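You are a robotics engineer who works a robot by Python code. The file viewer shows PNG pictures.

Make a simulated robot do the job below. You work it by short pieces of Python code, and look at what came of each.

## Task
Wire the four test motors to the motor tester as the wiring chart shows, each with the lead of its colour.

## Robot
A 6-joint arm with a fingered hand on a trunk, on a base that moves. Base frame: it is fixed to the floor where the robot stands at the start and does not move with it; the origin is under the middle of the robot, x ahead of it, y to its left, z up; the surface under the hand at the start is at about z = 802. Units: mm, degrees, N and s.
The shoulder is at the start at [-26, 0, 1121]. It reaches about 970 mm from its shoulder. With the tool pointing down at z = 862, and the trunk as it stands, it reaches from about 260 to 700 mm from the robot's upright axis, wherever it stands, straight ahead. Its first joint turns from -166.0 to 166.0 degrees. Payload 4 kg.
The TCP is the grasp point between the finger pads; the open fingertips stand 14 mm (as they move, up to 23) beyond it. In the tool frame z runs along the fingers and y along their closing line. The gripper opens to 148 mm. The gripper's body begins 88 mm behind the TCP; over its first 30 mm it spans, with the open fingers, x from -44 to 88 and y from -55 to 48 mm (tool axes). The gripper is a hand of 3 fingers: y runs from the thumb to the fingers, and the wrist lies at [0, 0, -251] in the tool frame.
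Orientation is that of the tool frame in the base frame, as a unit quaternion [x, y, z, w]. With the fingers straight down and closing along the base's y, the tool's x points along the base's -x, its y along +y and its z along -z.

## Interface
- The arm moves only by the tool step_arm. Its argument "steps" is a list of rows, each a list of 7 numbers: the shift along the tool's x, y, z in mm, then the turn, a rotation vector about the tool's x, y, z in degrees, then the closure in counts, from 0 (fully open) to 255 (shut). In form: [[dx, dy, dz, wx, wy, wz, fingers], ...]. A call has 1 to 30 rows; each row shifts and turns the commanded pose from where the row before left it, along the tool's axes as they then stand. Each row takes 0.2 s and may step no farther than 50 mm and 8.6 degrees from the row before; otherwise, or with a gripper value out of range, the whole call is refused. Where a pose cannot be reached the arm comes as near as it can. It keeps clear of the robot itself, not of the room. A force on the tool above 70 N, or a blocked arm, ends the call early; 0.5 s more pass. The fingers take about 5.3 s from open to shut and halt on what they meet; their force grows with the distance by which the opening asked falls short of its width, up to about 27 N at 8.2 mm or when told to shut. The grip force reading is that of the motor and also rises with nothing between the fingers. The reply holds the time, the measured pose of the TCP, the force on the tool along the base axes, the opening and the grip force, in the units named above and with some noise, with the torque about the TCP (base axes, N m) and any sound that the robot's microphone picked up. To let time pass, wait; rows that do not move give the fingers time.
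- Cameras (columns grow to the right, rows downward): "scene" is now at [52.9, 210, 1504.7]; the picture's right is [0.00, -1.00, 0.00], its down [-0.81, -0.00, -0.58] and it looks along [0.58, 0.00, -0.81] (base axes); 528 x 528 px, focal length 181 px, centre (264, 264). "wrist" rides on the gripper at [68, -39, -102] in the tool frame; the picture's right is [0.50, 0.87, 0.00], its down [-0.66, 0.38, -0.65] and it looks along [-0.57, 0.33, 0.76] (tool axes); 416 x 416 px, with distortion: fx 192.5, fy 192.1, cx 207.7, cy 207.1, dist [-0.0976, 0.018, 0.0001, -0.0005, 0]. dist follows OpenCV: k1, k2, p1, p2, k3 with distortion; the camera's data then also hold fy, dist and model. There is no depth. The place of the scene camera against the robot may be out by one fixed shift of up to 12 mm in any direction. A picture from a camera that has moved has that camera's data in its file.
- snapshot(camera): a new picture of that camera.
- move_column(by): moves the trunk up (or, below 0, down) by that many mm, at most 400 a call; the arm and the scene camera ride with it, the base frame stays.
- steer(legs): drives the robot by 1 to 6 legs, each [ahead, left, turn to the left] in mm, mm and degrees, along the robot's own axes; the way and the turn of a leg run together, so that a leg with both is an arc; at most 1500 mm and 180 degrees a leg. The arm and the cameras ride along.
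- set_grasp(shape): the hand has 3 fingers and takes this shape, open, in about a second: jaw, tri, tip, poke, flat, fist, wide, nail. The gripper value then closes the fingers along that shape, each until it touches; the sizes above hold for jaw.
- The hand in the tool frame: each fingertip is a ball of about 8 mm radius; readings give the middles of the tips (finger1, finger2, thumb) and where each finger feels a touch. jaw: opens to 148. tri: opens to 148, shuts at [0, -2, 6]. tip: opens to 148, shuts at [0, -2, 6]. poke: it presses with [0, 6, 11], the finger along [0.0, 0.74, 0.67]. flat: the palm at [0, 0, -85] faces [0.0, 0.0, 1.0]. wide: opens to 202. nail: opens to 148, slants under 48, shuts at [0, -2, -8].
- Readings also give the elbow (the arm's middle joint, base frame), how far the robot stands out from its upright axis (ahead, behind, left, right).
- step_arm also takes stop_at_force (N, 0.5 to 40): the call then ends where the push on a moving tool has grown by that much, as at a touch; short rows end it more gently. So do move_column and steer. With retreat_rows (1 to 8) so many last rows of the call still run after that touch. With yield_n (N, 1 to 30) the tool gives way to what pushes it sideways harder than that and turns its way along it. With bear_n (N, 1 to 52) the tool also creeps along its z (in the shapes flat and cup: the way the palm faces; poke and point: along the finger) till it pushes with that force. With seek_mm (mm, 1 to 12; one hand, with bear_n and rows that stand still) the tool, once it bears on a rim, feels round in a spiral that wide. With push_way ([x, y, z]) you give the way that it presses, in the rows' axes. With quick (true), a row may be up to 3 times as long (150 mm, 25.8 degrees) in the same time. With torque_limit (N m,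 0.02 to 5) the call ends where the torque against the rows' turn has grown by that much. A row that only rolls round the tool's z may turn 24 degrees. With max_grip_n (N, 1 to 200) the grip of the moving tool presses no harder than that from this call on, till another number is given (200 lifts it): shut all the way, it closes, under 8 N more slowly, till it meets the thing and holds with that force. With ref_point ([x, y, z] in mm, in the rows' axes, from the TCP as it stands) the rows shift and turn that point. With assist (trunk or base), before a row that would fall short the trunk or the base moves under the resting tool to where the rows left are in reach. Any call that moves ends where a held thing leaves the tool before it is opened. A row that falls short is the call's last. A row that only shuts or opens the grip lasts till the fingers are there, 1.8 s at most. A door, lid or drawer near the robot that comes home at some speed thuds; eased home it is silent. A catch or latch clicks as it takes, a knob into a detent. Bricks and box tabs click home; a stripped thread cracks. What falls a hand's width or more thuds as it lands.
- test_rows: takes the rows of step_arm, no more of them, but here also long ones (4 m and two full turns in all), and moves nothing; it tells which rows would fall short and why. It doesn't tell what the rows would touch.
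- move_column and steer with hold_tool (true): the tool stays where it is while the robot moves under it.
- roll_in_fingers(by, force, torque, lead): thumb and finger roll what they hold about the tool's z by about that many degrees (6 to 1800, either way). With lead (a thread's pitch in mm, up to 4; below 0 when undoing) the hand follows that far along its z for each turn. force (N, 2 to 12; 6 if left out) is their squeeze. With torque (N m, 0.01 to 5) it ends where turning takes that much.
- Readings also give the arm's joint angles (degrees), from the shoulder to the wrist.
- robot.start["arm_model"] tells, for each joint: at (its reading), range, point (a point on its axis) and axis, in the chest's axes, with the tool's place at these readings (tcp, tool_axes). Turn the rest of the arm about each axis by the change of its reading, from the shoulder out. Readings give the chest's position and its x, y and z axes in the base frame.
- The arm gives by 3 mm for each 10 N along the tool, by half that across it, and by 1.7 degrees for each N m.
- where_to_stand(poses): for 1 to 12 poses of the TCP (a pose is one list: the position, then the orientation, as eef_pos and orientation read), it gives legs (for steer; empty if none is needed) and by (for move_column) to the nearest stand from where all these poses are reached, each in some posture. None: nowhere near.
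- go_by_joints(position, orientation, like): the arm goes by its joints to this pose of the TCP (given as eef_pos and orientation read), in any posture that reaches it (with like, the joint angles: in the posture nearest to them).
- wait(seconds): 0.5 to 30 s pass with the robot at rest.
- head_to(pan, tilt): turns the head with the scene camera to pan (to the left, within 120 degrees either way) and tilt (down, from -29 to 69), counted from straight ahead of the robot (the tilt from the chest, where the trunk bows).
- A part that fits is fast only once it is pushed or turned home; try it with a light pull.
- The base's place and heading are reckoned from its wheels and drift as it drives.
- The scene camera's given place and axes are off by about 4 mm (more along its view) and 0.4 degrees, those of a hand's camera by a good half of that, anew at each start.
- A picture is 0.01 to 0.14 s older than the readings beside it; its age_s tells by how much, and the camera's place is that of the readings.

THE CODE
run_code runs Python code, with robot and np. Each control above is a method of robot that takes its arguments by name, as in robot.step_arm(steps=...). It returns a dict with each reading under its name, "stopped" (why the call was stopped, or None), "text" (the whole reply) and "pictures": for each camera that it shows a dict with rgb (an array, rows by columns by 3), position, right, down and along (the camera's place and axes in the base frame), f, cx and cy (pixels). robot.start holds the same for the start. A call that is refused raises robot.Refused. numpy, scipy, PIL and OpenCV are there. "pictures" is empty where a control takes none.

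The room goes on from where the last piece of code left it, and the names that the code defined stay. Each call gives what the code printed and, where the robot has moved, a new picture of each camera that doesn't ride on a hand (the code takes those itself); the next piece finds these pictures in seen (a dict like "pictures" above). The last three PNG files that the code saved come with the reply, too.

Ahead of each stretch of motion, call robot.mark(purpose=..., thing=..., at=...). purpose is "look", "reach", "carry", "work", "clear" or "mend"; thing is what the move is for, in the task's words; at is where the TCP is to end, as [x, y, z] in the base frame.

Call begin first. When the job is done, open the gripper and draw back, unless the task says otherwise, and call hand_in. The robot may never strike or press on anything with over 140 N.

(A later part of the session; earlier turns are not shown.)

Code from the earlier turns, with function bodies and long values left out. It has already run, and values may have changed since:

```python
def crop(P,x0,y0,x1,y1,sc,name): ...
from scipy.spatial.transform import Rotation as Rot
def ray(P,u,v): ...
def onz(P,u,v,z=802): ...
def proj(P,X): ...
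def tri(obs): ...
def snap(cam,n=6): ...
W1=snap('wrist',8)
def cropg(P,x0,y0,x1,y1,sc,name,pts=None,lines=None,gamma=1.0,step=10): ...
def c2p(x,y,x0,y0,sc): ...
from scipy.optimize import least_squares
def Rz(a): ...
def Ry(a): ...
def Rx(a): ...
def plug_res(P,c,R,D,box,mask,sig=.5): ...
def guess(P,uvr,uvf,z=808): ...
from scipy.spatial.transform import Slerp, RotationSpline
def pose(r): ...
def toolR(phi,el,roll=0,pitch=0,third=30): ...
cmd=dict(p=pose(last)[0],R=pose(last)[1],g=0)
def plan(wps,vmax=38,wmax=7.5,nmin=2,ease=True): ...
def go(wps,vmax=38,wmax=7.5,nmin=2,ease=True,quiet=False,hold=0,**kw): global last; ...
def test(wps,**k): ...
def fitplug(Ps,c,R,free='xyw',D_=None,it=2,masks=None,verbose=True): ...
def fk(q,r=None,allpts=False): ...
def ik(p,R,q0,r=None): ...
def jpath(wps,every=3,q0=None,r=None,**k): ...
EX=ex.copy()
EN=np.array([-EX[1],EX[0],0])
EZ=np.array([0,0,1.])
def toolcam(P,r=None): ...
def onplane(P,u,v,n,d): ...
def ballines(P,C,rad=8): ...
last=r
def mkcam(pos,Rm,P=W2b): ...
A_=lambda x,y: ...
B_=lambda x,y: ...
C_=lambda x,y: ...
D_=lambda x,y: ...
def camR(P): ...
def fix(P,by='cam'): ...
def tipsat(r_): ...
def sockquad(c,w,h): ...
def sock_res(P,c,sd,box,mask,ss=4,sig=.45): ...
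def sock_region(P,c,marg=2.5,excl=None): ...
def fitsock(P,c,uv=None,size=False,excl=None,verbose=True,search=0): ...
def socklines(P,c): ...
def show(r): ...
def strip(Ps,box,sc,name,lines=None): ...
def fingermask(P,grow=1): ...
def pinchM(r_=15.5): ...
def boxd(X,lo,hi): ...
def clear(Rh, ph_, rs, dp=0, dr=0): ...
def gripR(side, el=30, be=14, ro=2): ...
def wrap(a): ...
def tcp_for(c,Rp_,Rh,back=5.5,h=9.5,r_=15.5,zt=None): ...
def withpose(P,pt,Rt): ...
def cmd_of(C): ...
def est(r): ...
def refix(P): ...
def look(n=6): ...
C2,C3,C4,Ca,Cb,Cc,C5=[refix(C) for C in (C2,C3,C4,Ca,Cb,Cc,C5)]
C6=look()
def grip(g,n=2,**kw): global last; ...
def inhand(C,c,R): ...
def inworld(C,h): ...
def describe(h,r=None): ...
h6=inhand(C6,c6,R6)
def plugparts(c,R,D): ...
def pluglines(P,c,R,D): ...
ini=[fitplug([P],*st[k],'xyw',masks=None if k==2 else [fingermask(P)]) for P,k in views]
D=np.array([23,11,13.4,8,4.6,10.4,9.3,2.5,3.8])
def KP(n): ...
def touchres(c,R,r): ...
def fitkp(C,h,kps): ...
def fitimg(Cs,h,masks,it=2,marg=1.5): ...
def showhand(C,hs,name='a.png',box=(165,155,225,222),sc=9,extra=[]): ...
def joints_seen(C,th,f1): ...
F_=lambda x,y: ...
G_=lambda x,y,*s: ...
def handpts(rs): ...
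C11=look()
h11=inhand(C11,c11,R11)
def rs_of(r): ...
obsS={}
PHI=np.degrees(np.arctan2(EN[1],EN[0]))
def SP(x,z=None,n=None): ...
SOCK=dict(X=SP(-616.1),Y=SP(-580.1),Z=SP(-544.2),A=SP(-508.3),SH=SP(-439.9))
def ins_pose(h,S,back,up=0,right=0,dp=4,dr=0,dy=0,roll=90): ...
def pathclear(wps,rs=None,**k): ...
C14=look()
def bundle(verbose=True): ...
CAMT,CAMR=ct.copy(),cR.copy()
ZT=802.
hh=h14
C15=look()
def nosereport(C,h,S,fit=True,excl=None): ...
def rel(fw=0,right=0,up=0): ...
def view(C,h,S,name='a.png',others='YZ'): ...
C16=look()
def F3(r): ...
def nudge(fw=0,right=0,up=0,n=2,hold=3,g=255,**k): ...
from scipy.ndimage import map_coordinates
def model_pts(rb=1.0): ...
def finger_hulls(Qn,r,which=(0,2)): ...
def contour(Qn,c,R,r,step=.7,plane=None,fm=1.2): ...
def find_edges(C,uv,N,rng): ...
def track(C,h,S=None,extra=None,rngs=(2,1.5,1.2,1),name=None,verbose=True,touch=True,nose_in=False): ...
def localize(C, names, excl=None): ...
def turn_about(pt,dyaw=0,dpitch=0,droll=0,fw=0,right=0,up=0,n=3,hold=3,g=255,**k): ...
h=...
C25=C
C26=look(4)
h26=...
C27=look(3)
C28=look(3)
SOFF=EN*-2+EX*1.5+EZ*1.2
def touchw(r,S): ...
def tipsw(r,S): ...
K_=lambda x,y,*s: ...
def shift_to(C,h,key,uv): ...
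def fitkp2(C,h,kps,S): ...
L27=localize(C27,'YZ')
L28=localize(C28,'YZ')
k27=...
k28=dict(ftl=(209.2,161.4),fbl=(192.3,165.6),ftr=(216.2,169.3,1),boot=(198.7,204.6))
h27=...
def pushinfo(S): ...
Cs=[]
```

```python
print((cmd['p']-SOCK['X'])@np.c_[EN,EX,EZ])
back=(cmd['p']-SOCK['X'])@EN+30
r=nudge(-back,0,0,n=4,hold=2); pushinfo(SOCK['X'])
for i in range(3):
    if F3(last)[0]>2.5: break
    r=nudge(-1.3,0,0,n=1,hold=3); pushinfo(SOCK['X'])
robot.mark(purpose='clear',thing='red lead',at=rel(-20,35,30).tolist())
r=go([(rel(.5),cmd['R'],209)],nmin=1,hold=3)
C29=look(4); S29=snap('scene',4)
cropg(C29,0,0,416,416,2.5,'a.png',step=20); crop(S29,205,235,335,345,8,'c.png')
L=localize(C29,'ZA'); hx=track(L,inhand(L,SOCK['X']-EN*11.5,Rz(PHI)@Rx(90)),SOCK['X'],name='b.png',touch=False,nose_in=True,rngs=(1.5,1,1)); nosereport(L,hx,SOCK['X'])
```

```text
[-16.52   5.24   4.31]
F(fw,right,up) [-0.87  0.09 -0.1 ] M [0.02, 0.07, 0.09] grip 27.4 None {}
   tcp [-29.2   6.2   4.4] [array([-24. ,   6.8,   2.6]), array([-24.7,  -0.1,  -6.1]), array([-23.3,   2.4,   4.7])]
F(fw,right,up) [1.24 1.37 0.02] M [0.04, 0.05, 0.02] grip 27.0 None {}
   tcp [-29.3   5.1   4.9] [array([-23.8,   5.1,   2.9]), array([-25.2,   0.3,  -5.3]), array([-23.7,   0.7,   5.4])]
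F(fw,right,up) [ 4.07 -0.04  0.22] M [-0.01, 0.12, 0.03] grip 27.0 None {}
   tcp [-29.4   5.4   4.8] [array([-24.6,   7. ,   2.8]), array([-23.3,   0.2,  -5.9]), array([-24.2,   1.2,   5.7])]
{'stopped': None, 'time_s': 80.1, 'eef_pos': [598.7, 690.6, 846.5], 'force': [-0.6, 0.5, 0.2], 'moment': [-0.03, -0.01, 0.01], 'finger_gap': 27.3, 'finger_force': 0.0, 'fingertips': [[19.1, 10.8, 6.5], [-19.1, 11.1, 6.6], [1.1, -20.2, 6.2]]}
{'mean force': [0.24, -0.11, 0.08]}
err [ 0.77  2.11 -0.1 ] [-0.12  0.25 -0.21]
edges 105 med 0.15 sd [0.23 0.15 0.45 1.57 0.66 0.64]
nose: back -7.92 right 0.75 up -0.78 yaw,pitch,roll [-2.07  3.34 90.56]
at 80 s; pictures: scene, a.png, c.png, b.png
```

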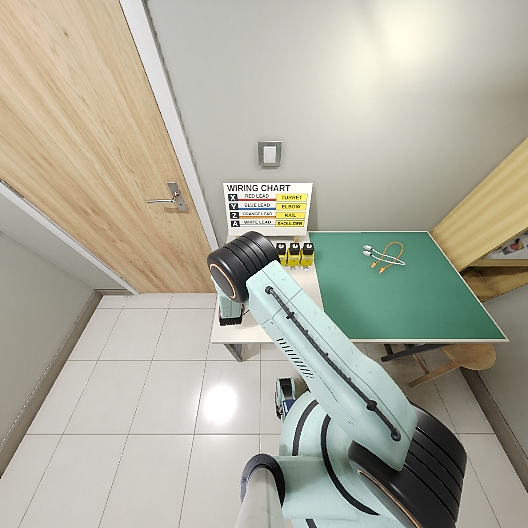

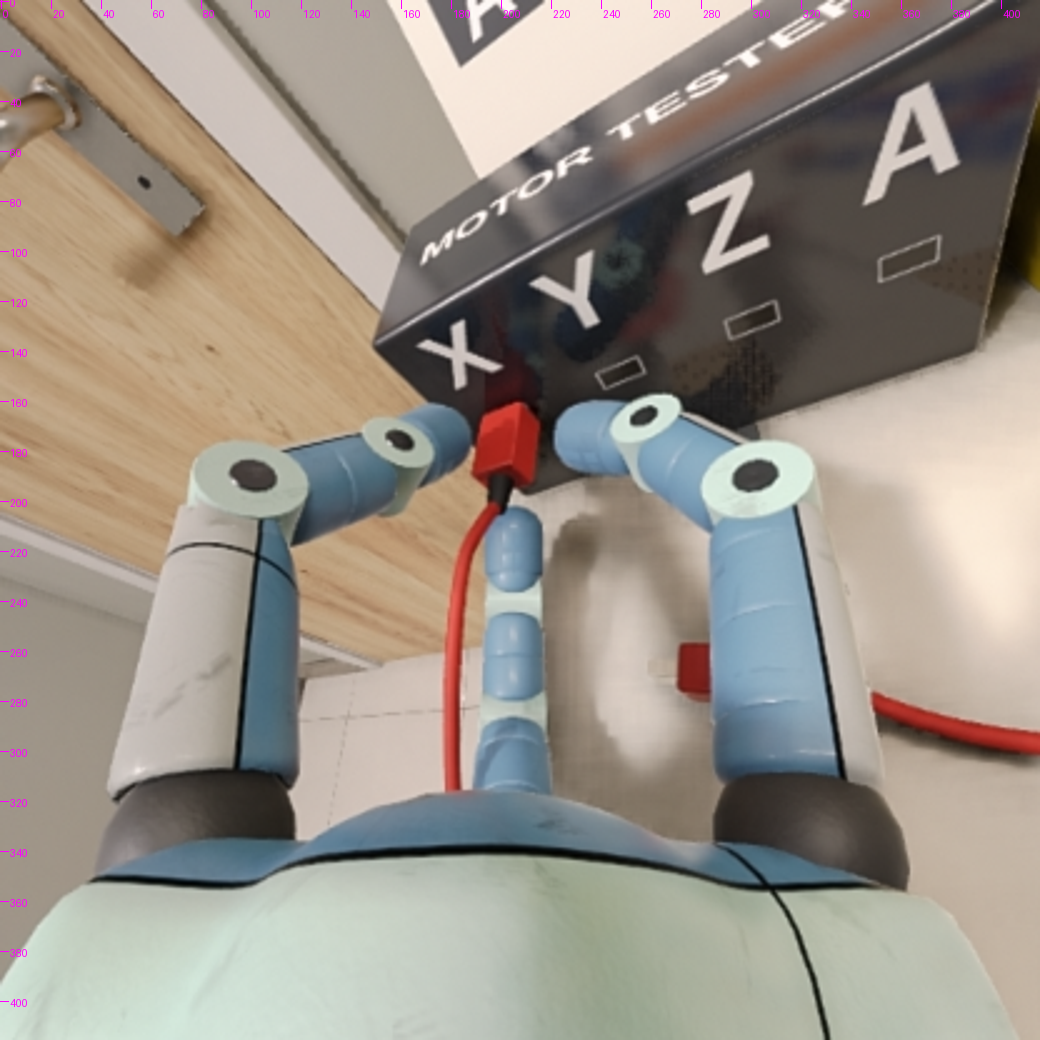

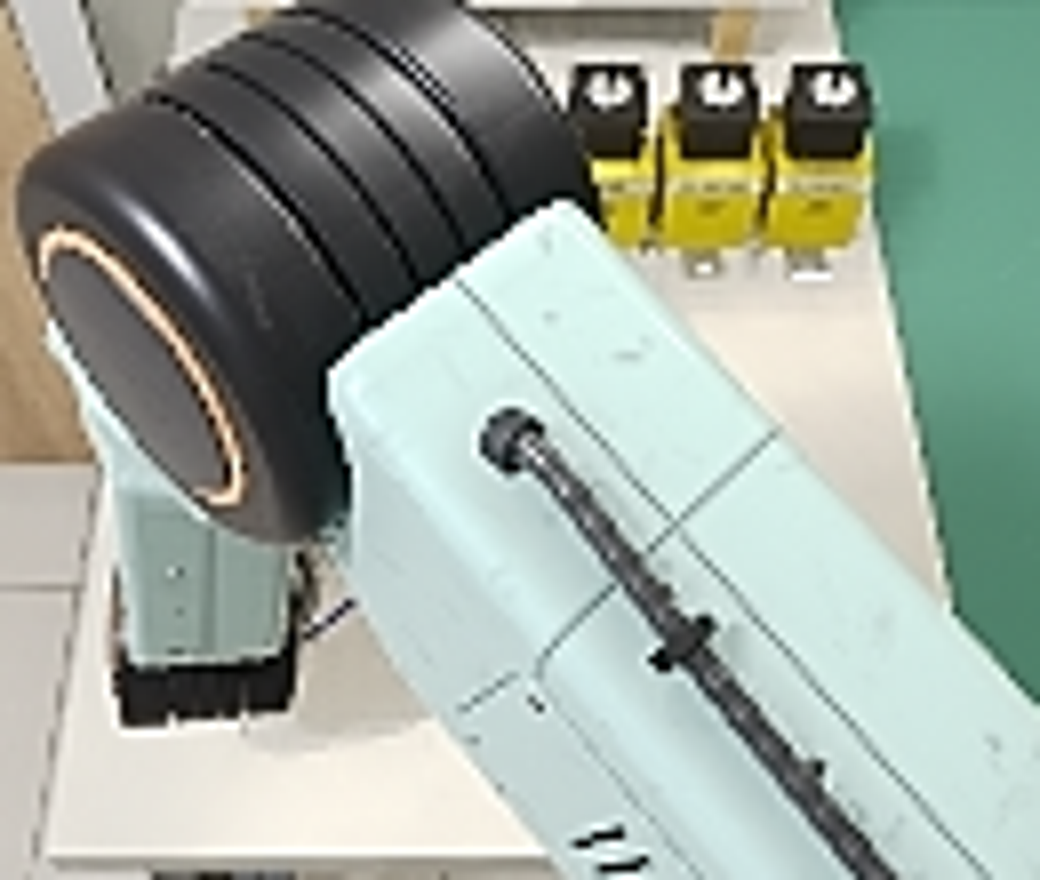

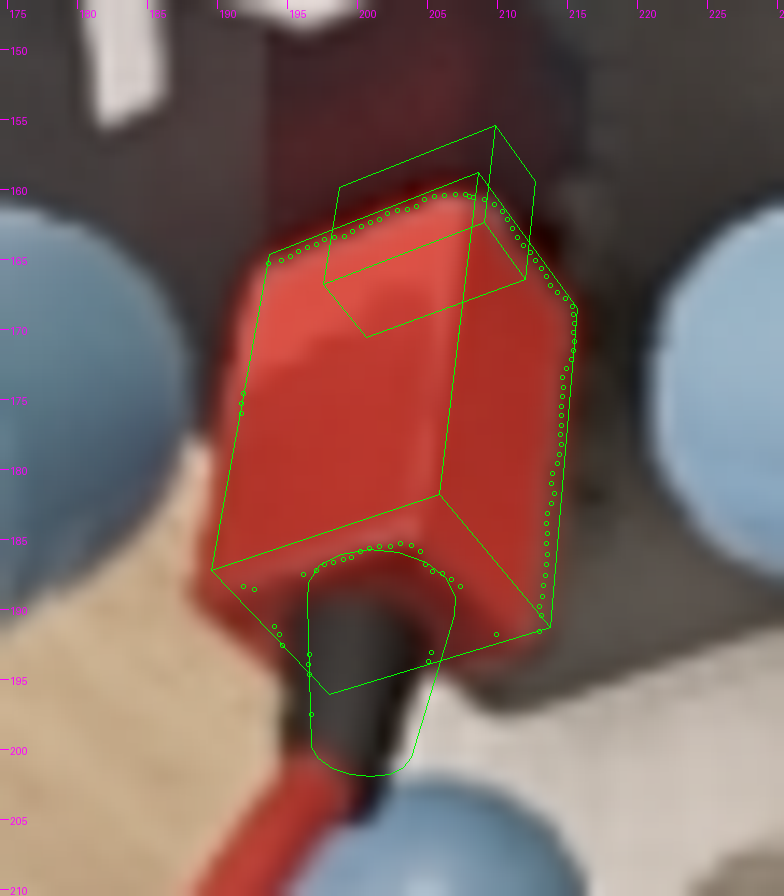

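```python
def edge_score(C,h,plane=None,shifts=np.zeros((1,2))):
    Qn=mkcam(CAMT,CAMR,C); X,N,K=contour(Qn,*h,C['r'],plane=plane); uv=proj(Qn,X@h[1].T+h[0]); I=C['rgbf']
    Y=I@np.array([.3,.59,.11]); ch=[Y,.45*(I[...,0]-Y),.35*(I[...,2]-Y)]
    A=uv[None]+shifts[:,None]+.6*N; B=A-1.2*N; T=N[:,::-1]*[1,-1]; A2=A-.6*N+.6*T; B2=A2-1.2*T
    sm=lambda a,p:map_coordinates(a,[p[...,1],p[...,0]],order=1)
    g=np.sqrt(sum((sm(a,A)-sm(a,B))**2 for a in ch)); g2=np.sqrt(sum((sm(a,A2)-sm(a,B2))**2 for a in ch))
    return np.tanh(np.maximum(g-1.5*g2,0)/30).mean(1)
def gtrack(C,h,S=None,rad=4,rots=(0,),name=None,top=4,**k):
    plane=None if S is None else (C['Rt'].T@EN,(S-C['pt'])@EN); Qn=mkcam(CAMT,CAMR,C)
    sh=np.array([(a,b_) for a in np.arange(-rad,rad+.1,.5) for b_ in np.arange(-rad,rad+.1,.5)]); cand=[]
    for a in rots:
        for b_ in rots:
            h_=(h[0],h[1]@Ry(a)@Rz(b_)); sc=edge_score(C,h_,plane,sh); i=sc.argmax()
            d=ray(Qn,*(proj(Qn,h[0])[0]+sh[i])); cand.append((sc[i],(CAMT+d*np.linalg.norm(h[0]-CAMT),h_[1])))
    cand.sort(key=lambda x:-x[0]); res=[]
    for _,h_ in cand[:top]:
        h_=track(C,h_,S,rngs=(1.5,1.2,1),verbose=False,**k); res.append((edge_score(C,h_,plane)[0],h_))
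    res.sort(key=lambda x:-x[0]); print('scores',np.round([x[0] for x in res],2),end=' ')
    return track(C,res[0][1],S,rngs=(1,),name=name,**k)
for S in (SOCK['X'],SOCK['X']+SOFF):
    hx=gtrack(L,inhand(L,S-EN*11.5,Rz(PHI)@Rx(90)),S,rots=(-4,0,4),name='b.png',touch=False,nose_in=True); nosereport(L,hx,S)
hx=gtrack(L,hx,S,name='a.png',touch=False); nosereport(L,hx,SOCK['X'])
for C,names in ((C15,'YZA'),(C25,'YZA'),(C27,'YZA'),(C29,'YZA')):
    for n in names:
        c_=fitsock(C,SOCK[n],search=2.3,verbose=False); obsS[n].append((C,*proj(C,c_)[0]))
(ct,cR,S_,dp_),px=bundle()
```

```text
scores [0.54 0.54 0.54 0.49] edges 117 med 0.19 sd [0.27 0.14 0.46 1.71 0.85 0.95]
nose: back -7.11 right 0.23 up 0.76 yaw,pitch,roll [-5.17 -0.96 87.89]
scores [0.58 0.58 0.58 0.48] edges 124 med 0.16 sd [0.27 0.14 0.46 1.58 0.84 0.93]
nose: back -7.23 right 0.04 up 0.70 yaw,pitch,roll [-4.75  0.68 88.28]
scores [0.6] edges 168 med 0.19 sd [0.35 0.19 0.63 1.43 0.58 0.59]
nose: back -0.26 right 4.31 up 4.82 yaw,pitch,roll [-1.81  6.2  88.54]
Traceback (most recent call last):
  File "code58", line 26, in <module>
    c_=fitsock(C,SOCK[n],search=2.3,verbose=False); obsS[n].append((C,*proj(C,c_)[0]))
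  File "code17", line 23, in fitsock
    rg=sock_region(P,c,search+1,excl); best=min((np.sum(sock_res(P,c+EX*a+EZ*b_,SD,*rg)**2),a,b_) for a in np.arange(-search,search+.1,.75) for b_ in np.arange(-search,search+.1,.75)); c=c+EX*best[1]+EZ*best[2]
                                            ~~~^^^^^^^^^^^^^^^^^^^^^^^^^^^^^^^^^^^^^^^^^^^^^^^^^^^^^^^^^^^^^^^^^^^^^^^^^^^^^^^^^^^^^^^^^^^^^^^^^^^^^^^^^^^^^^^^^^^^^^^^^^^^^^^^^^^^^^^^
  File "code17", line 23, in <genexpr>
    rg=sock_region(P,c,search+1,excl); best=min((np.sum(sock_res(P,c+EX*a+EZ*b_,SD,*rg)**2),a,b_) for a in np.arange(-search,search+.1,.75) for b_ in np.arange(-search,search+.1,.75)); c=c+EX*best[1]+EZ*best[2]
                                                        ~~~~~~~~^^^^^^^^^^^^^^^^^^^^^^^
  File "code17", line 10, in sock_res
    A=np.stack([m[mask] for m in M+[U,V]],1); I=P['rgbf'][y0:y1,x0:x1][mask]@np.array([.3,.59,.11])
                                                ~~~~~~~~~~~~~~~~~~~~~~^^^^^^
IndexError: boolean index did not match indexed array along axis 1; size of axis is 56 but size of corresponding boolean axis is 63
at 80 s; pictures: b.png, a.png
```

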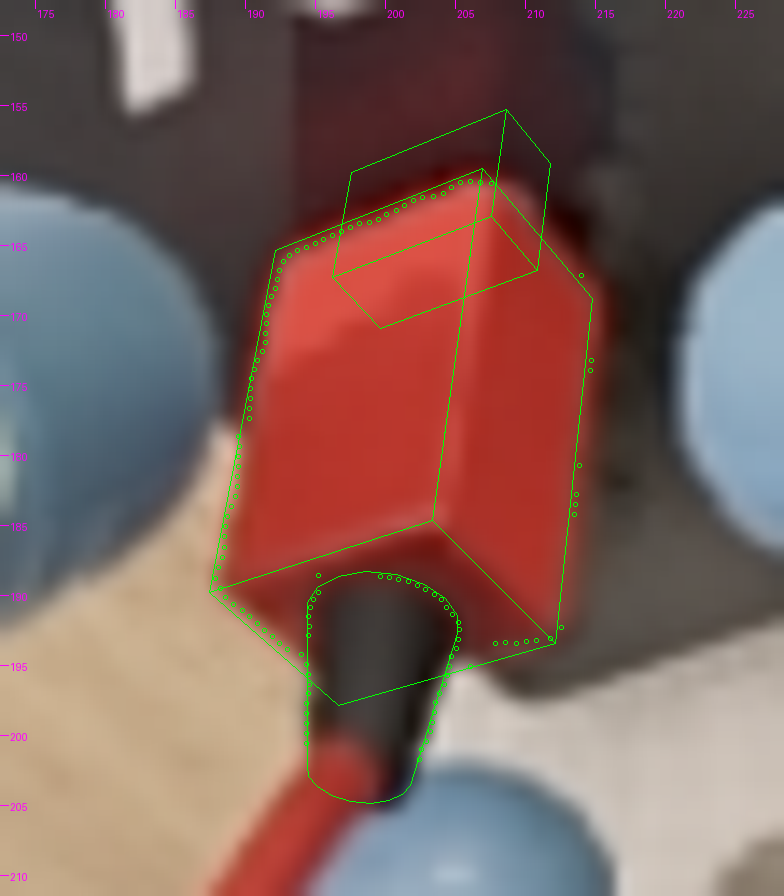

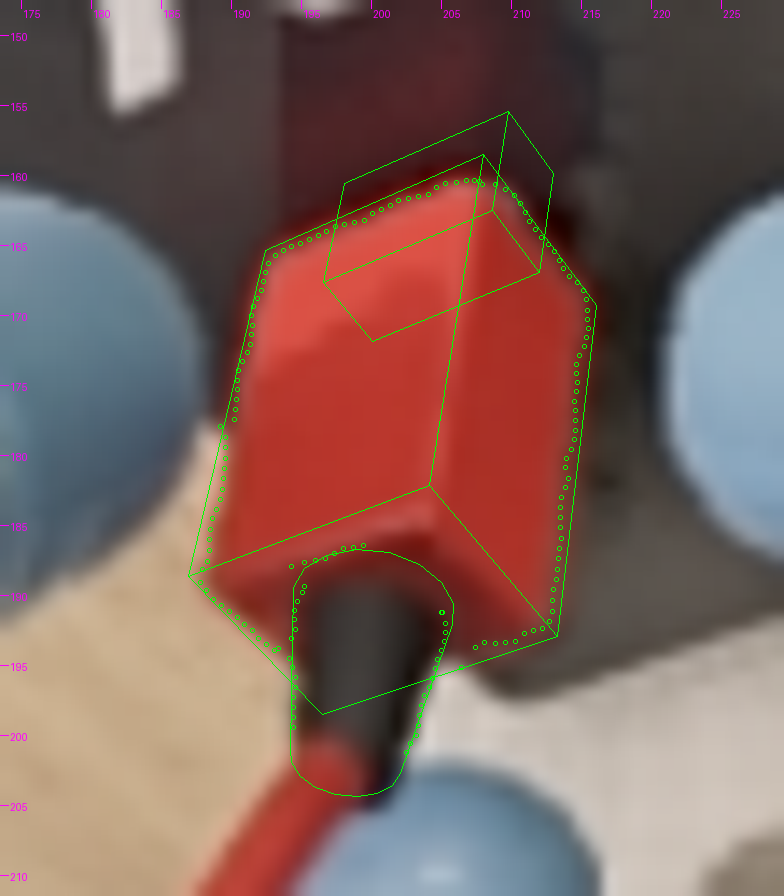

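```python
for C,names in ((C25,'YZ'),(C27,'YZA'),(C29,'YZA')):
    for n in names:
        c_=fitsock(C,SOCK[n],search=2.3,verbose=False); obsS[n].append((C,*proj(C,c_)[0]))
(ct,cR,S_,dp_),px=bundle()
L29=L; S=SOCK['X']+SOFF
h29=gtrack(L29,inhand(L29,S-EN*11.5,Rz(PHI-4)@Rx(90)),S,touch=False,nose_in=True)
h27=fitkp2(L27,h27,k27,S)
Ccn,C6n,C11n=refix(Cc),refix(C6),refix(C11)
def ontable(C,zt=None):
    def e(c,R):
        cw,Rw=inworld(C,(c,R)); return np.array([(cw[2]-(zt or ZT)-D[2]/2)/.3,Rw[2,0]/.005,Rw[2,1]/.005])
    return e
for w_,t_,L_ in ((11,13.4,23),(11,14,23),(11,14.6,23),(11,15.2,23),(11.6,14.6,23),(11,14.6,23.6),(10.5,14.6,23),(11,14.6,22.4)):
    D[:3]=L_,w_,t_; o=[]
    for C,h0 in((L29,h29),(L27,h27)):
        hx=track(C,h0,S,touch=False,nose_in=True,rngs=(1.2,1,1),verbose=False); o.append(edge_score(C,hx,(C['Rt'].T@EN,(S-C['pt'])@EN))[0]); e_=Rot.from_matrix(Rz(-PHI)@inworld(C,hx)[1]).as_euler('ZYX',degrees=True)
    for C in (C14,C15):
        hx=track(C,hh,rngs=(1.2,1,1),verbose=False); o.append(edge_score(C,hx)[0])
    for C,h0 in((C6n,h6),(C11n,h11),(Ccn,inhand(Cc,*ini[1]))):
        hx=track(C,h0,touch=False,extra=ontable(C,801.5),rngs=(1.5,1,1),verbose=False); o.append(edge_score(C,hx)[0])
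    print(D[:3],np.round(o,2),np.mean(o).round(3),e_)
```

```text
[  67.32  -37.33 -101.49   -0.31    0.05   -0.08    8.39  708.65  842.33   -0.21   -0.07 -615.21 -579.55 -543.79 -439.87 -507.94] 
sd [0.46 0.37 0.6  0.1  0.11 0.12 0.25 0.62 0.55 0.24 0.14 0.52 0.4  0.34 0.43 0.35] 
rms 0.5955239401226141 
 [[-0.35  0.25 -0.57]
 [ 0.03 -0.05  0.1 ]
 [ 0.17 -0.2   0.03]
 [ 0.35  0.34  0.43]
 [ 0.4   0.21  0.4 ]
 [-0.61 -0.08 -0.24]
 [ 0.12 -0.11  0.19]
 [ 0.05 -0.16  0.08]]
scores [0.58] edges 124 med 0.16 sd [0.27 0.14 0.46 1.58 0.84 0.93]
res [ 0.5 -1.9  3.3  0.4 -0.5  1.1 -0.9 -0.5  1.8  1.3 -1.1  1.3 -0.1 -1.1 -2.3  2.2] sd [0.32 0.22 0.66 1.36 0.75 0.99]
[23.  11.  13.4] [0.58 0.57 0.62 0.66 0.42 0.42 0.45] 0.529 [-2.96  1.5  93.29]
[23. 11. 14.] [0.63 0.56 0.63 0.67 0.47 0.44 0.49] 0.556 [-4.11  0.43 92.12]
[23.  11.  14.6] [0.66 0.51 0.63 0.66 0.49 0.45 0.52] 0.56 [-4.28  0.86 92.14]
[23.  11.  15.2] [0.65 0.52 0.63 0.66 0.49 0.45 0.52] 0.56 [-2.72  3.04 93.82]
[23.  11.6 14.6] [0.64 0.48 0.63 0.66 0.5  0.45 0.52] 0.554 [-1.2   5.62 93.87]
[23.6 11.  14.6] [0.65 0.5  0.63 0.66 0.47 0.43 0.52] 0.552 [-1.22  5.18 94.11]
[23.  10.5 14.6] [0.64 0.52 0.63 0.66 0.46 0.43 0.45] 0.542 [-4.61  0.09 93.59]
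[22.4 11.  14.6] [0.66 0.53 0.62 0.66 0.48 0.44 0.49] 0.554 [-6.1  -1.8  91.44]
at 80 s; pictures: none, as the robot has not moved
```

```python
D[:3]=23,11,14.4; ZT=801.7
CAMT,CAMR=ct.copy(),cR.copy(); NF,ZS=px[7],px[8]; SOCK.update(S_)
for C,h0,nn in ((C15,hh,'YZ'),(C16,hh,'YZ'),(C25,h,'YZ')):
    L=localize(refix(C),nn); hx=gtrack(L,h0,SOCK['X']-EN,rad=1.5); nosereport(L,hx,SOCK['X']); describe(hx,C['r'])
C15n=refix(C15)
cr1,Rr1=fitplug([C15n],np.array([555,647.6,ZT+7.2]),Rz(87),'xyw',masks=[fingermask(C15n)])
Rh=Rr1@gripR(1,33,9,-1); pg=tcp_for(cr1,Rr1,Rh,back=6,h=6.3,r_=15)
sl=Slerp([0,1],Rot.from_matrix([cmd['R'],Rh]))
wps=[(rel(-10,22,2),sl(.04).as_matrix(),209),(rel(-28,42,28),sl(.3).as_matrix(),209),(pg+[3,0,45],sl(.75).as_matrix(),215),(pg+[0,0,19],Rh,215)]
pathclear(wps,vmax=20); jpath(wps,4,vmax=20)
robot.mark(purpose='reach',thing='red lead',at=pg.tolist())
r=go(wps,vmax=20,hold=1)
C30=look(); S30=snap('scene',4)
c30,R30=fitplug([C30],cr1,Rr1,'xyw',masks=[fingermask(C30)])
hx=gtrack(C30,inhand(C30,c30,R30),rad=2,touch=False,extra=ontable(C30),name='b.png'); c_,R_=inworld(C30,hx); print(c_,Rot.from_matrix(R_).as_euler('ZYX',degrees=True))
cropg(C30,0,0,416,416,2.5,'a.png',step=20); crop(S30,205,235,335,345,8,'c.png')
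```

```text
scores [0.63] edges 99 med 0.20 sd [0.31 0.16 0.5  1.46 1.11 0.87]
nose: back 1.18 right 2.00 up 0.92 yaw,pitch,roll [-2.53  2.69 89.68]
tips in plug frame [array([ 2.08, -0.13, 13.84]), array([ -5.87, -11.67,   2.54]), array([-1.5 , 11.47,  1.76])]
touch in plug frame [array([0.08, 0.98, 6.7 ]), array([-6.09, -6.15,  2.62]), array([-3.22,  4.89,  2.42])]
el 30.6 beta 8.1 pinch line [ 0.14  0.99 -0.01]
scores [0.63] edges 91 med 0.19 sd [0.31 0.25 0.48 3.88 1.24 0.98]
nose: back -1.28 right 0.46 up 0.78 yaw,pitch,roll [ 0.27  3.32 89.71]
tips in plug frame [array([ 0.23,  0.38, 13.27]), array([ -4.96, -11.78,   2.34]), array([-1.51, 11.12,  2.56])]
touch in plug frame [array([ 1.7 , -0.02,  7.78]), array([-6.27, -6.31,  3.73]), array([-1.55,  5.36,  2.55])]
el 27.9 beta 7.2 pinch line [ 0.12  0.99 -0.  ]
scores [0.63] edges 75 med 0.19 sd [0.36 0.37 0.5  4.76 1.16 1.29]
nose: back -2.28 right 0.40 up 0.82 yaw,pitch,roll [-0.57  3.14 91.97]
tips in plug frame [array([-0.31,  0.63, 12.41]), array([ -3.52, -11.76,   6.08]), array([-1.14, 10.33,  4.61])]
touch in plug frame [array([-0.59, -0.45,  7.62]), array([-3.79, -5.76,  5.16]), array([0.27, 5.87, 3.79])]
el 22.2 beta 8.2 pinch line [ 0.13  0.99 -0.03]
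plug [554.76 645.22 808.9 ] yaw,pitch,roll [89.16  0.    0.  ] rms 19.6
table [ 5.  4.  4.  6. 12. 18. 21. 20. 21. 21. 22. 24. 26. 28. 28. 26. 22. 16. 14.]
boxes [13. 16. 22. 26. 29. 31. 33. 36. 39. 42. 45. 49. 52. 55. 56. 53. 50. 47. 45.]
0 [598. 688. 847.] [-45.  60. 108.  36. -75. 144.] 0.0
4 [582. 650. 863.] [-37.  58. 119.  15. -86. 133.] 0.0
8 [569. 641. 874.] [-25.  56. 123. -15. -87. 108.] 0.0
12 [559. 638. 866.] [-16.  52. 121. -40. -73.  87.] 0.0
16 [555. 637. 847.] [-14.  48. 114. -62. -55.  77.] 0.0
18 [555. 637. 837.] [-14.  48. 112. -68. -49.  75.] 0.0
{'stopped': None, 'time_s': 84.1, 'eef_pos': [555.9, 639.0, 837.7], 'force': [0.3, -0.9, -0.7], 'moment': [0.01, -0.01, 0.01], 'finger_gap': 24.0, 'finger_force': 0.0, 'fingertips': [[17.3, 10.4, 5.7], [-17.2, 10.3, 5.5], [0.7, -18.5, 6.0]]}
err [1.36 1.57 0.6 ] [-0.09  0.19 -0.27]
plug [549.26 646.32 808.9 ] yaw,pitch,roll [105.54   0.     0.  ] rms 26.0
scores [0.17] edges 31 med 0.37 sd [0.26 0.27 0.4  0.29 0.29 1.24]
[549.19 647.19 808.91] [110.41  -0.01  -0.01]
at 84 s; pictures: scene, b.png, a.png, c.png
```

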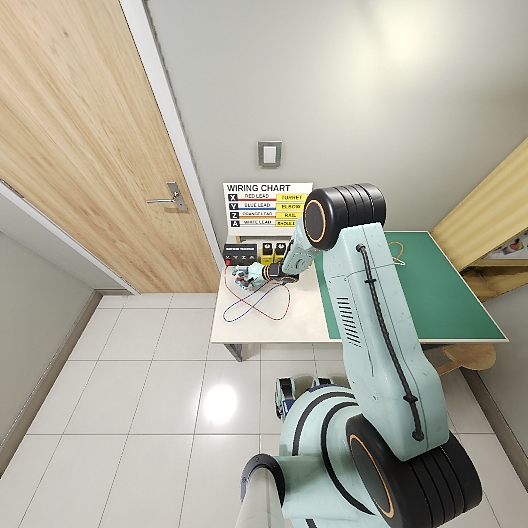

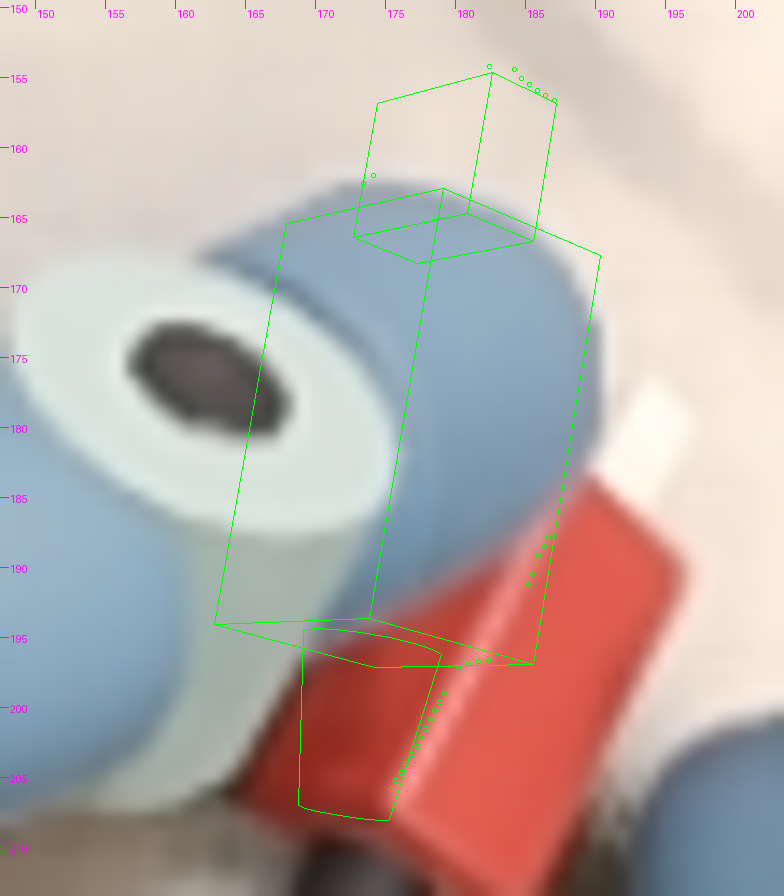

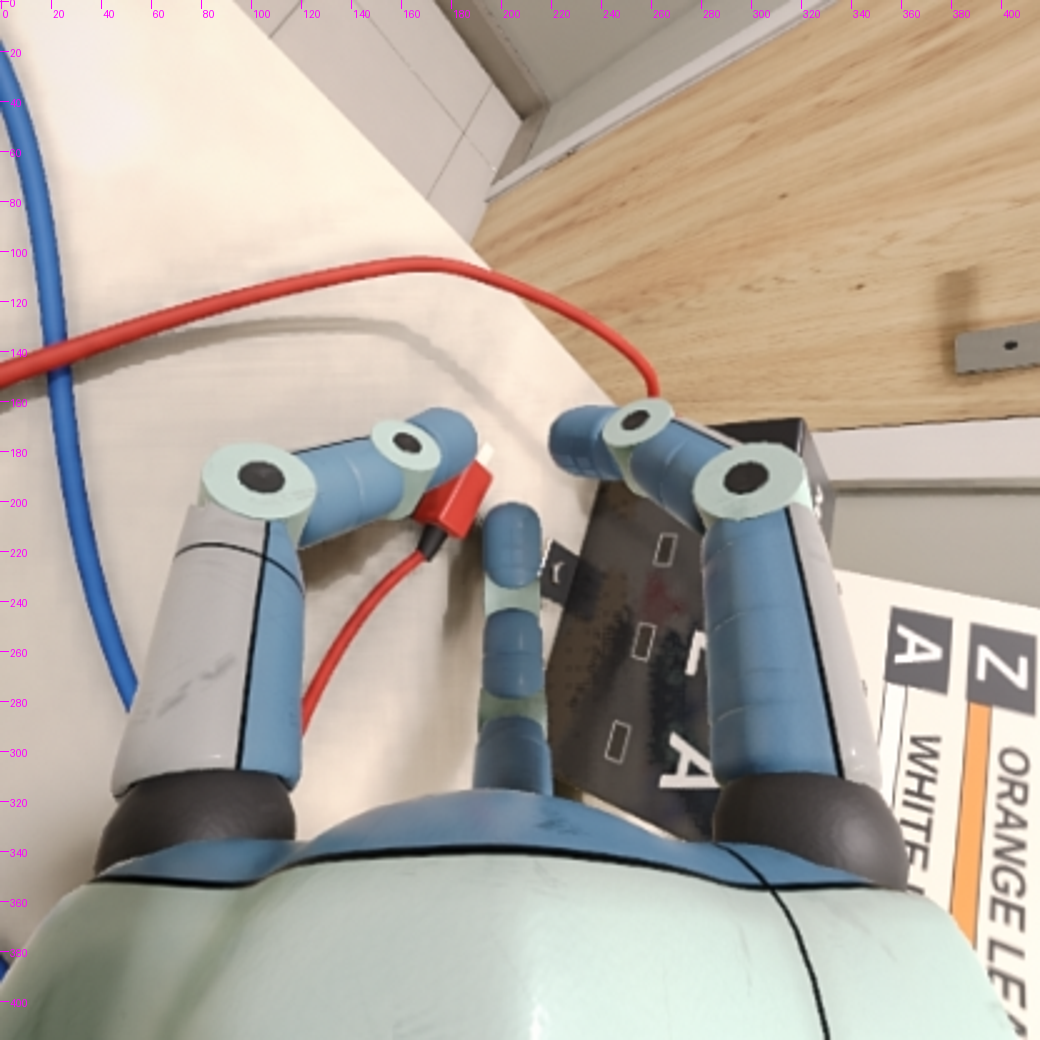

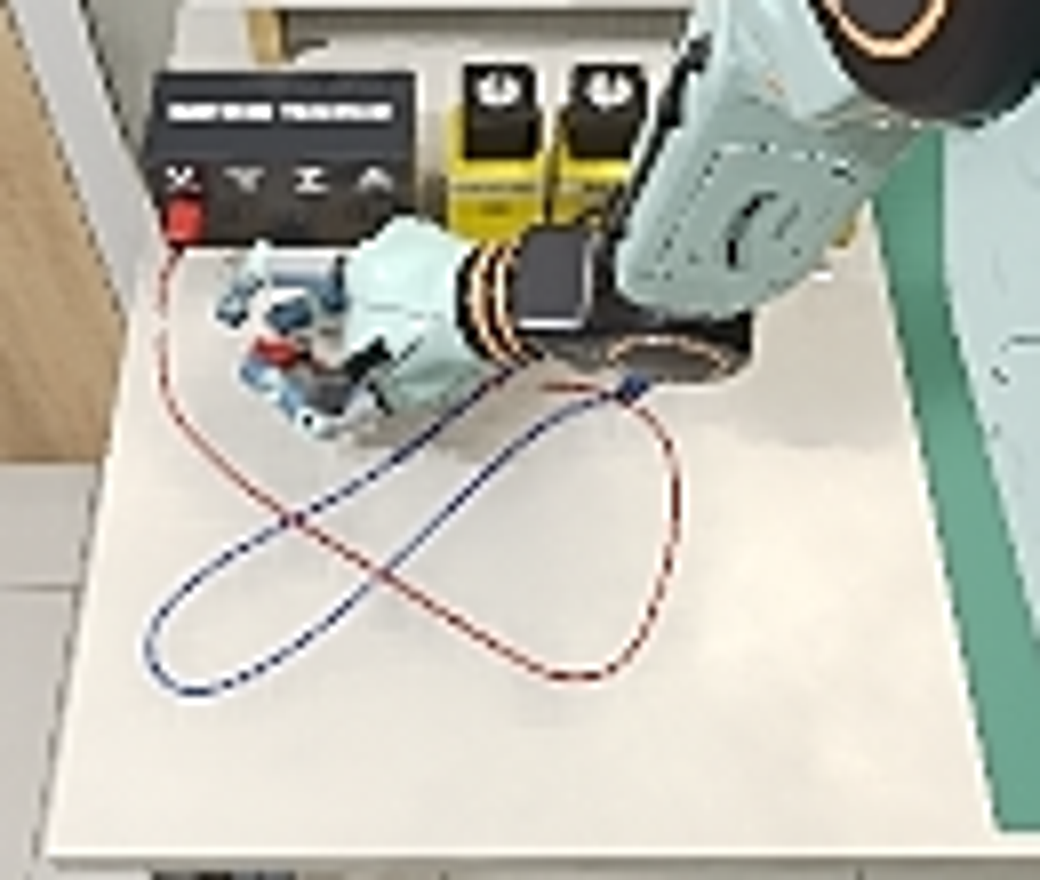

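```python
def findtable(C,c,yaw,rad=14,dyaw=(-12,-6,0,6,12),name='b.png',zt=None,roll=0):
    zt=zt or ZT; hz=zt+(D[2] if roll==0 else D[1])/2; c=np.array([c[0],c[1],hz]); Qn=mkcam(CAMT,CAMR,C)
    sh=np.array([(a,b_) for a in np.arange(-rad,rad+.1,.7) for b_ in np.arange(-rad,rad+.1,.7)]); cand=[]
    for a in dyaw:
        R=Rz(yaw+a)@Rx(roll); sc=edge_score(C,inhand(C,c,R),None,sh)
        for k in range(2):
            i=sc.argmax(); cand.append((sc[i],inhand(C,onz(C,*(proj(C,c)[0]+sh[i]),hz),R))); sc[np.linalg.norm(sh-sh[i],axis=1)<3]=0
    cand.sort(key=lambda x:-x[0]); res=[]
    def e(c_,R_):
        cw,Rw=inworld(C,(c_,R_)); return np.array([(cw[2]-hz)/.2,Rw[2,0]/.005,Rw[2,1 if roll==0 else 2]/.005])
    for _,h_ in cand[:5]:
        try: h_=track(C,h_,rngs=(2,1.2,1),verbose=False,touch=False,extra=e); res.append((edge_score(C,h_)[0],h_))
        except Exception as ex__: pass
    res.sort(key=lambda x:-x[0]); h_=track(C,res[0][1],rngs=(1,),name=name,touch=False,extra=e,verbose=False)
    c,R=inworld(C,h_); yaw=np.degrees(np.arctan2(R[1,0],R[0,0])); print('scores',np.round([x[0] for x in res],2),'plug',c,'yaw %.1f'%yaw)
    return c,Rz(yaw)
c30,R30=findtable(C30,onz(C30,180,199,809),88)
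```

```text
scores [0.63 0.63 0.63 0.63 0.46] plug [560.03 637.96 809.03] yaw 89.3
at 84 s; pictures: b.png
```

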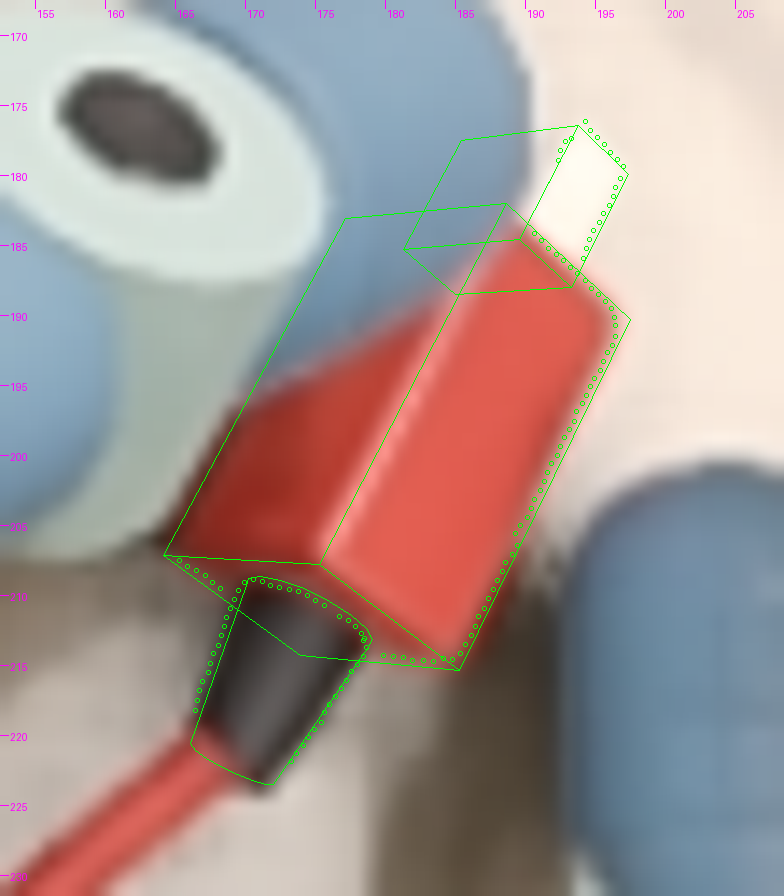

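```python
def descend(c,R,el=33,be=9,back=6,zt=None,g=226):
    global Rh,pg
    Rh=R@gripR(1,el,be,-1); pg=tcp_for(c,R,Rh,back=back,h=6.3,r_=15,zt=zt)
    go([(pg+[0,0,14],Rh,cmd['g']),(pg+[0,0,7],Rh,cmd['g']),(pg+[0,0,3.5],Rh,g)],vmax=4.5,quiet=True)
    r=go([(pg+[0,0,-4],Rh,g)],vmax=1,ease=False,stop_at_force=3,quiet=True)
    print('down',r['stopped'] is not None,est(r)[0]-pg,r.get('touch'),r['force'])
    C=look(4); c2,R2=findtable(C,c,np.degrees(np.arctan2(R[1,0],R[0,0])),rad=4,dyaw=(-8,-4,0,4),zt=zt); h=inhand(C,c2,R2); describe(h); return C,h
C31,h31=descend(c30,R30)
```

```text
down True [0.35 0.04 0.39] [None, [-13.0, 3.0, 7.2], [-4.4, -12.9, 10.4]] [1.1, 0.2, 1.6]
scores [0.41 0.41 0.41 0.39 0.31] plug [559.99 638.27 809.02] yaw 86.1
tips in plug frame [array([ 5.52, -2.54, 19.18]), array([ -9.12, -13.01,  -0.05]), array([-6.03, 11.38,  0.49])]
touch in plug frame [None, array([-8.24, -9.6 , -2.82]), array([-4.03,  8.17, -4.62])]
el 33.2 beta 5.0 pinch line [0.1  0.99 0.02]
at 88 s; pictures: scene, b.png
```

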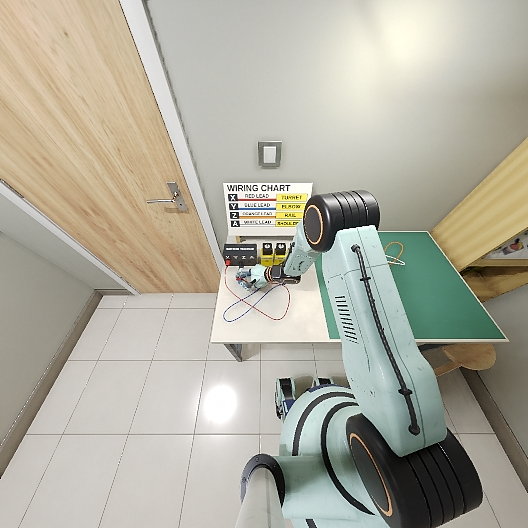

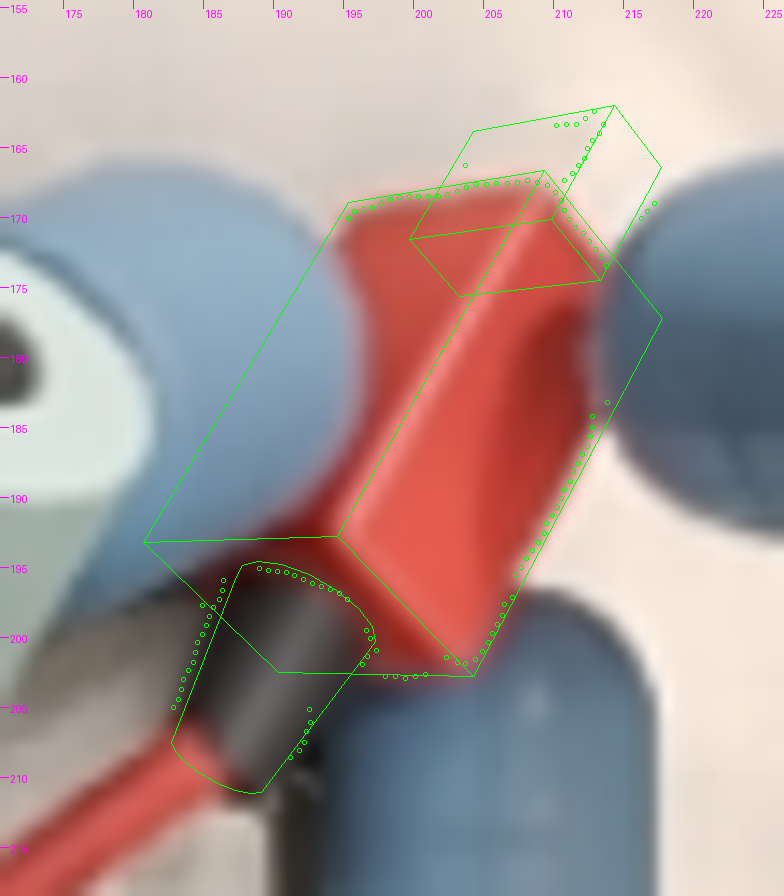

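```python
# motor sockets from the early hand-camera picture, tied to SHOULDER
C1n=withpose(W1,*pose(W1['r']))
mo={n:fitsock(C1n,SOCK['SH'],c2p(*xy,150,130,6)) for n,xy in dict(SH=(626,385),RA=(492,317),EL=(342,241),TU=(178,160)).items()}
for n in ('RA','EL','TU'): SOCK[n]=SOCK['SH']+EX*((mo[n]-mo['SH'])@EX)
print({n:SOCK[n]@EX for n in SOCK})
def shut():
    go([(cmd['p']+[0,0,-1],cmd['R'],255)],nmin=1,max_grip_n=10,quiet=True); return grip(255,2)
shut()
robot.mark(purpose='carry',thing='red lead to TURRET motor',at=ins_pose(h31,SOCK['TU'],3)[0].tolist())
r=go([(cmd['p']+[0,0,12],Rh,255),(cmd['p']+[-2,-25,65],Rz(-8)@Rh,255)],vmax=10)
C32=look(); S32=snap('scene',4)
h32=gtrack(C32,h31,rad=4,rots=(-4,0,4),name='b.png'); describe(h32)
cropg(C32,0,0,416,416,2.5,'a.png',step=20); crop(S32,205,235,335,345,8,'c.png')
```

```text
sock [649.43 523.25 841.51] n,x 708.42 -440.11  rms 3.6
sock [656.92 462.3  841.35] n,x 708.42 -378.69  rms 5.1
sock [664.37 401.7  841.  ] n,x 708.42 -317.64  rms 3.5
sock [671.82 341.14 841.02] n,x 708.42 -256.62  rms 2.2
{'X': np.float64(-615.2054189901005), 'Y': np.float64(-579.547314863493), 'Z': np.float64(-543.7949300125241), 'A': np.float64(-507.9429628987302), 'SH': np.float64(-439.8700664582718), 'RA': np.float64(-378.4552459678674), 'EL': np.float64(-317.4004959992165), 'TU': np.float64(-256.3844338212423)}
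{'stopped': None, 'time_s': 88.9, 'eef_pos': [558.5, 629.0, 817.1], 'force': [0.4, 0.5, 0.1], 'moment': [0.08, 0.03, 0.01], 'finger_gap': 14.3, 'finger_force': 7.3, 'fingertips': [[6.9, 4.1, 2.3], [-11.0, 7.1, 4.6], [0.6, -12.9, 5.0]]}
{'mean force': [-0.49, -0.12, 1.2], 'touch': [[1.3, 4.0, 8.5], [-8.8, 1.9, 5.5], [-2.9, -8.9, 5.9]]}
{'stopped': None, 'time_s': 90.8, 'eef_pos': [556.6, 605.8, 882.0], 'force': [0.7, -0.3, -0.7], 'moment': [-0.01, 0.01, -0.01], 'finger_gap': 14.3, 'finger_force': 9.3, 'fingertips': [[5.2, 2.3, 0.4], [-11.0, 7.1, 4.6], [0.6, -12.9, 5.0]]}
{'touch': [[1.3, 1.5, 7.9], [-8.8, 2.1, 4.7], [-3.2, -8.8, 4.6]]}
err [-1.6 -0.1 -0.6] [-0.19 -0.14 -0.16]
scores [0.59 0.58 0.58 0.58] edges 107 med 0.19 sd [0.33 0.2  0.61 1.37 0.74 0.47]
tips in plug frame [array([-5.5 , -0.1 , 15.05]), array([ -8.8 , -11.92,   2.7 ]), array([-7.24, 11.15,  3.05])]
touch in plug frame [array([-1.25, -1.41,  7.81]), array([-8.75, -6.48,  2.27]), array([-8.52,  5.77,  2.1 ])]
el 32.4 beta 2.1 pinch line [0.05 1.   0.02]
at 91 s; pictures: scene, b.png, a.png, c.png
```

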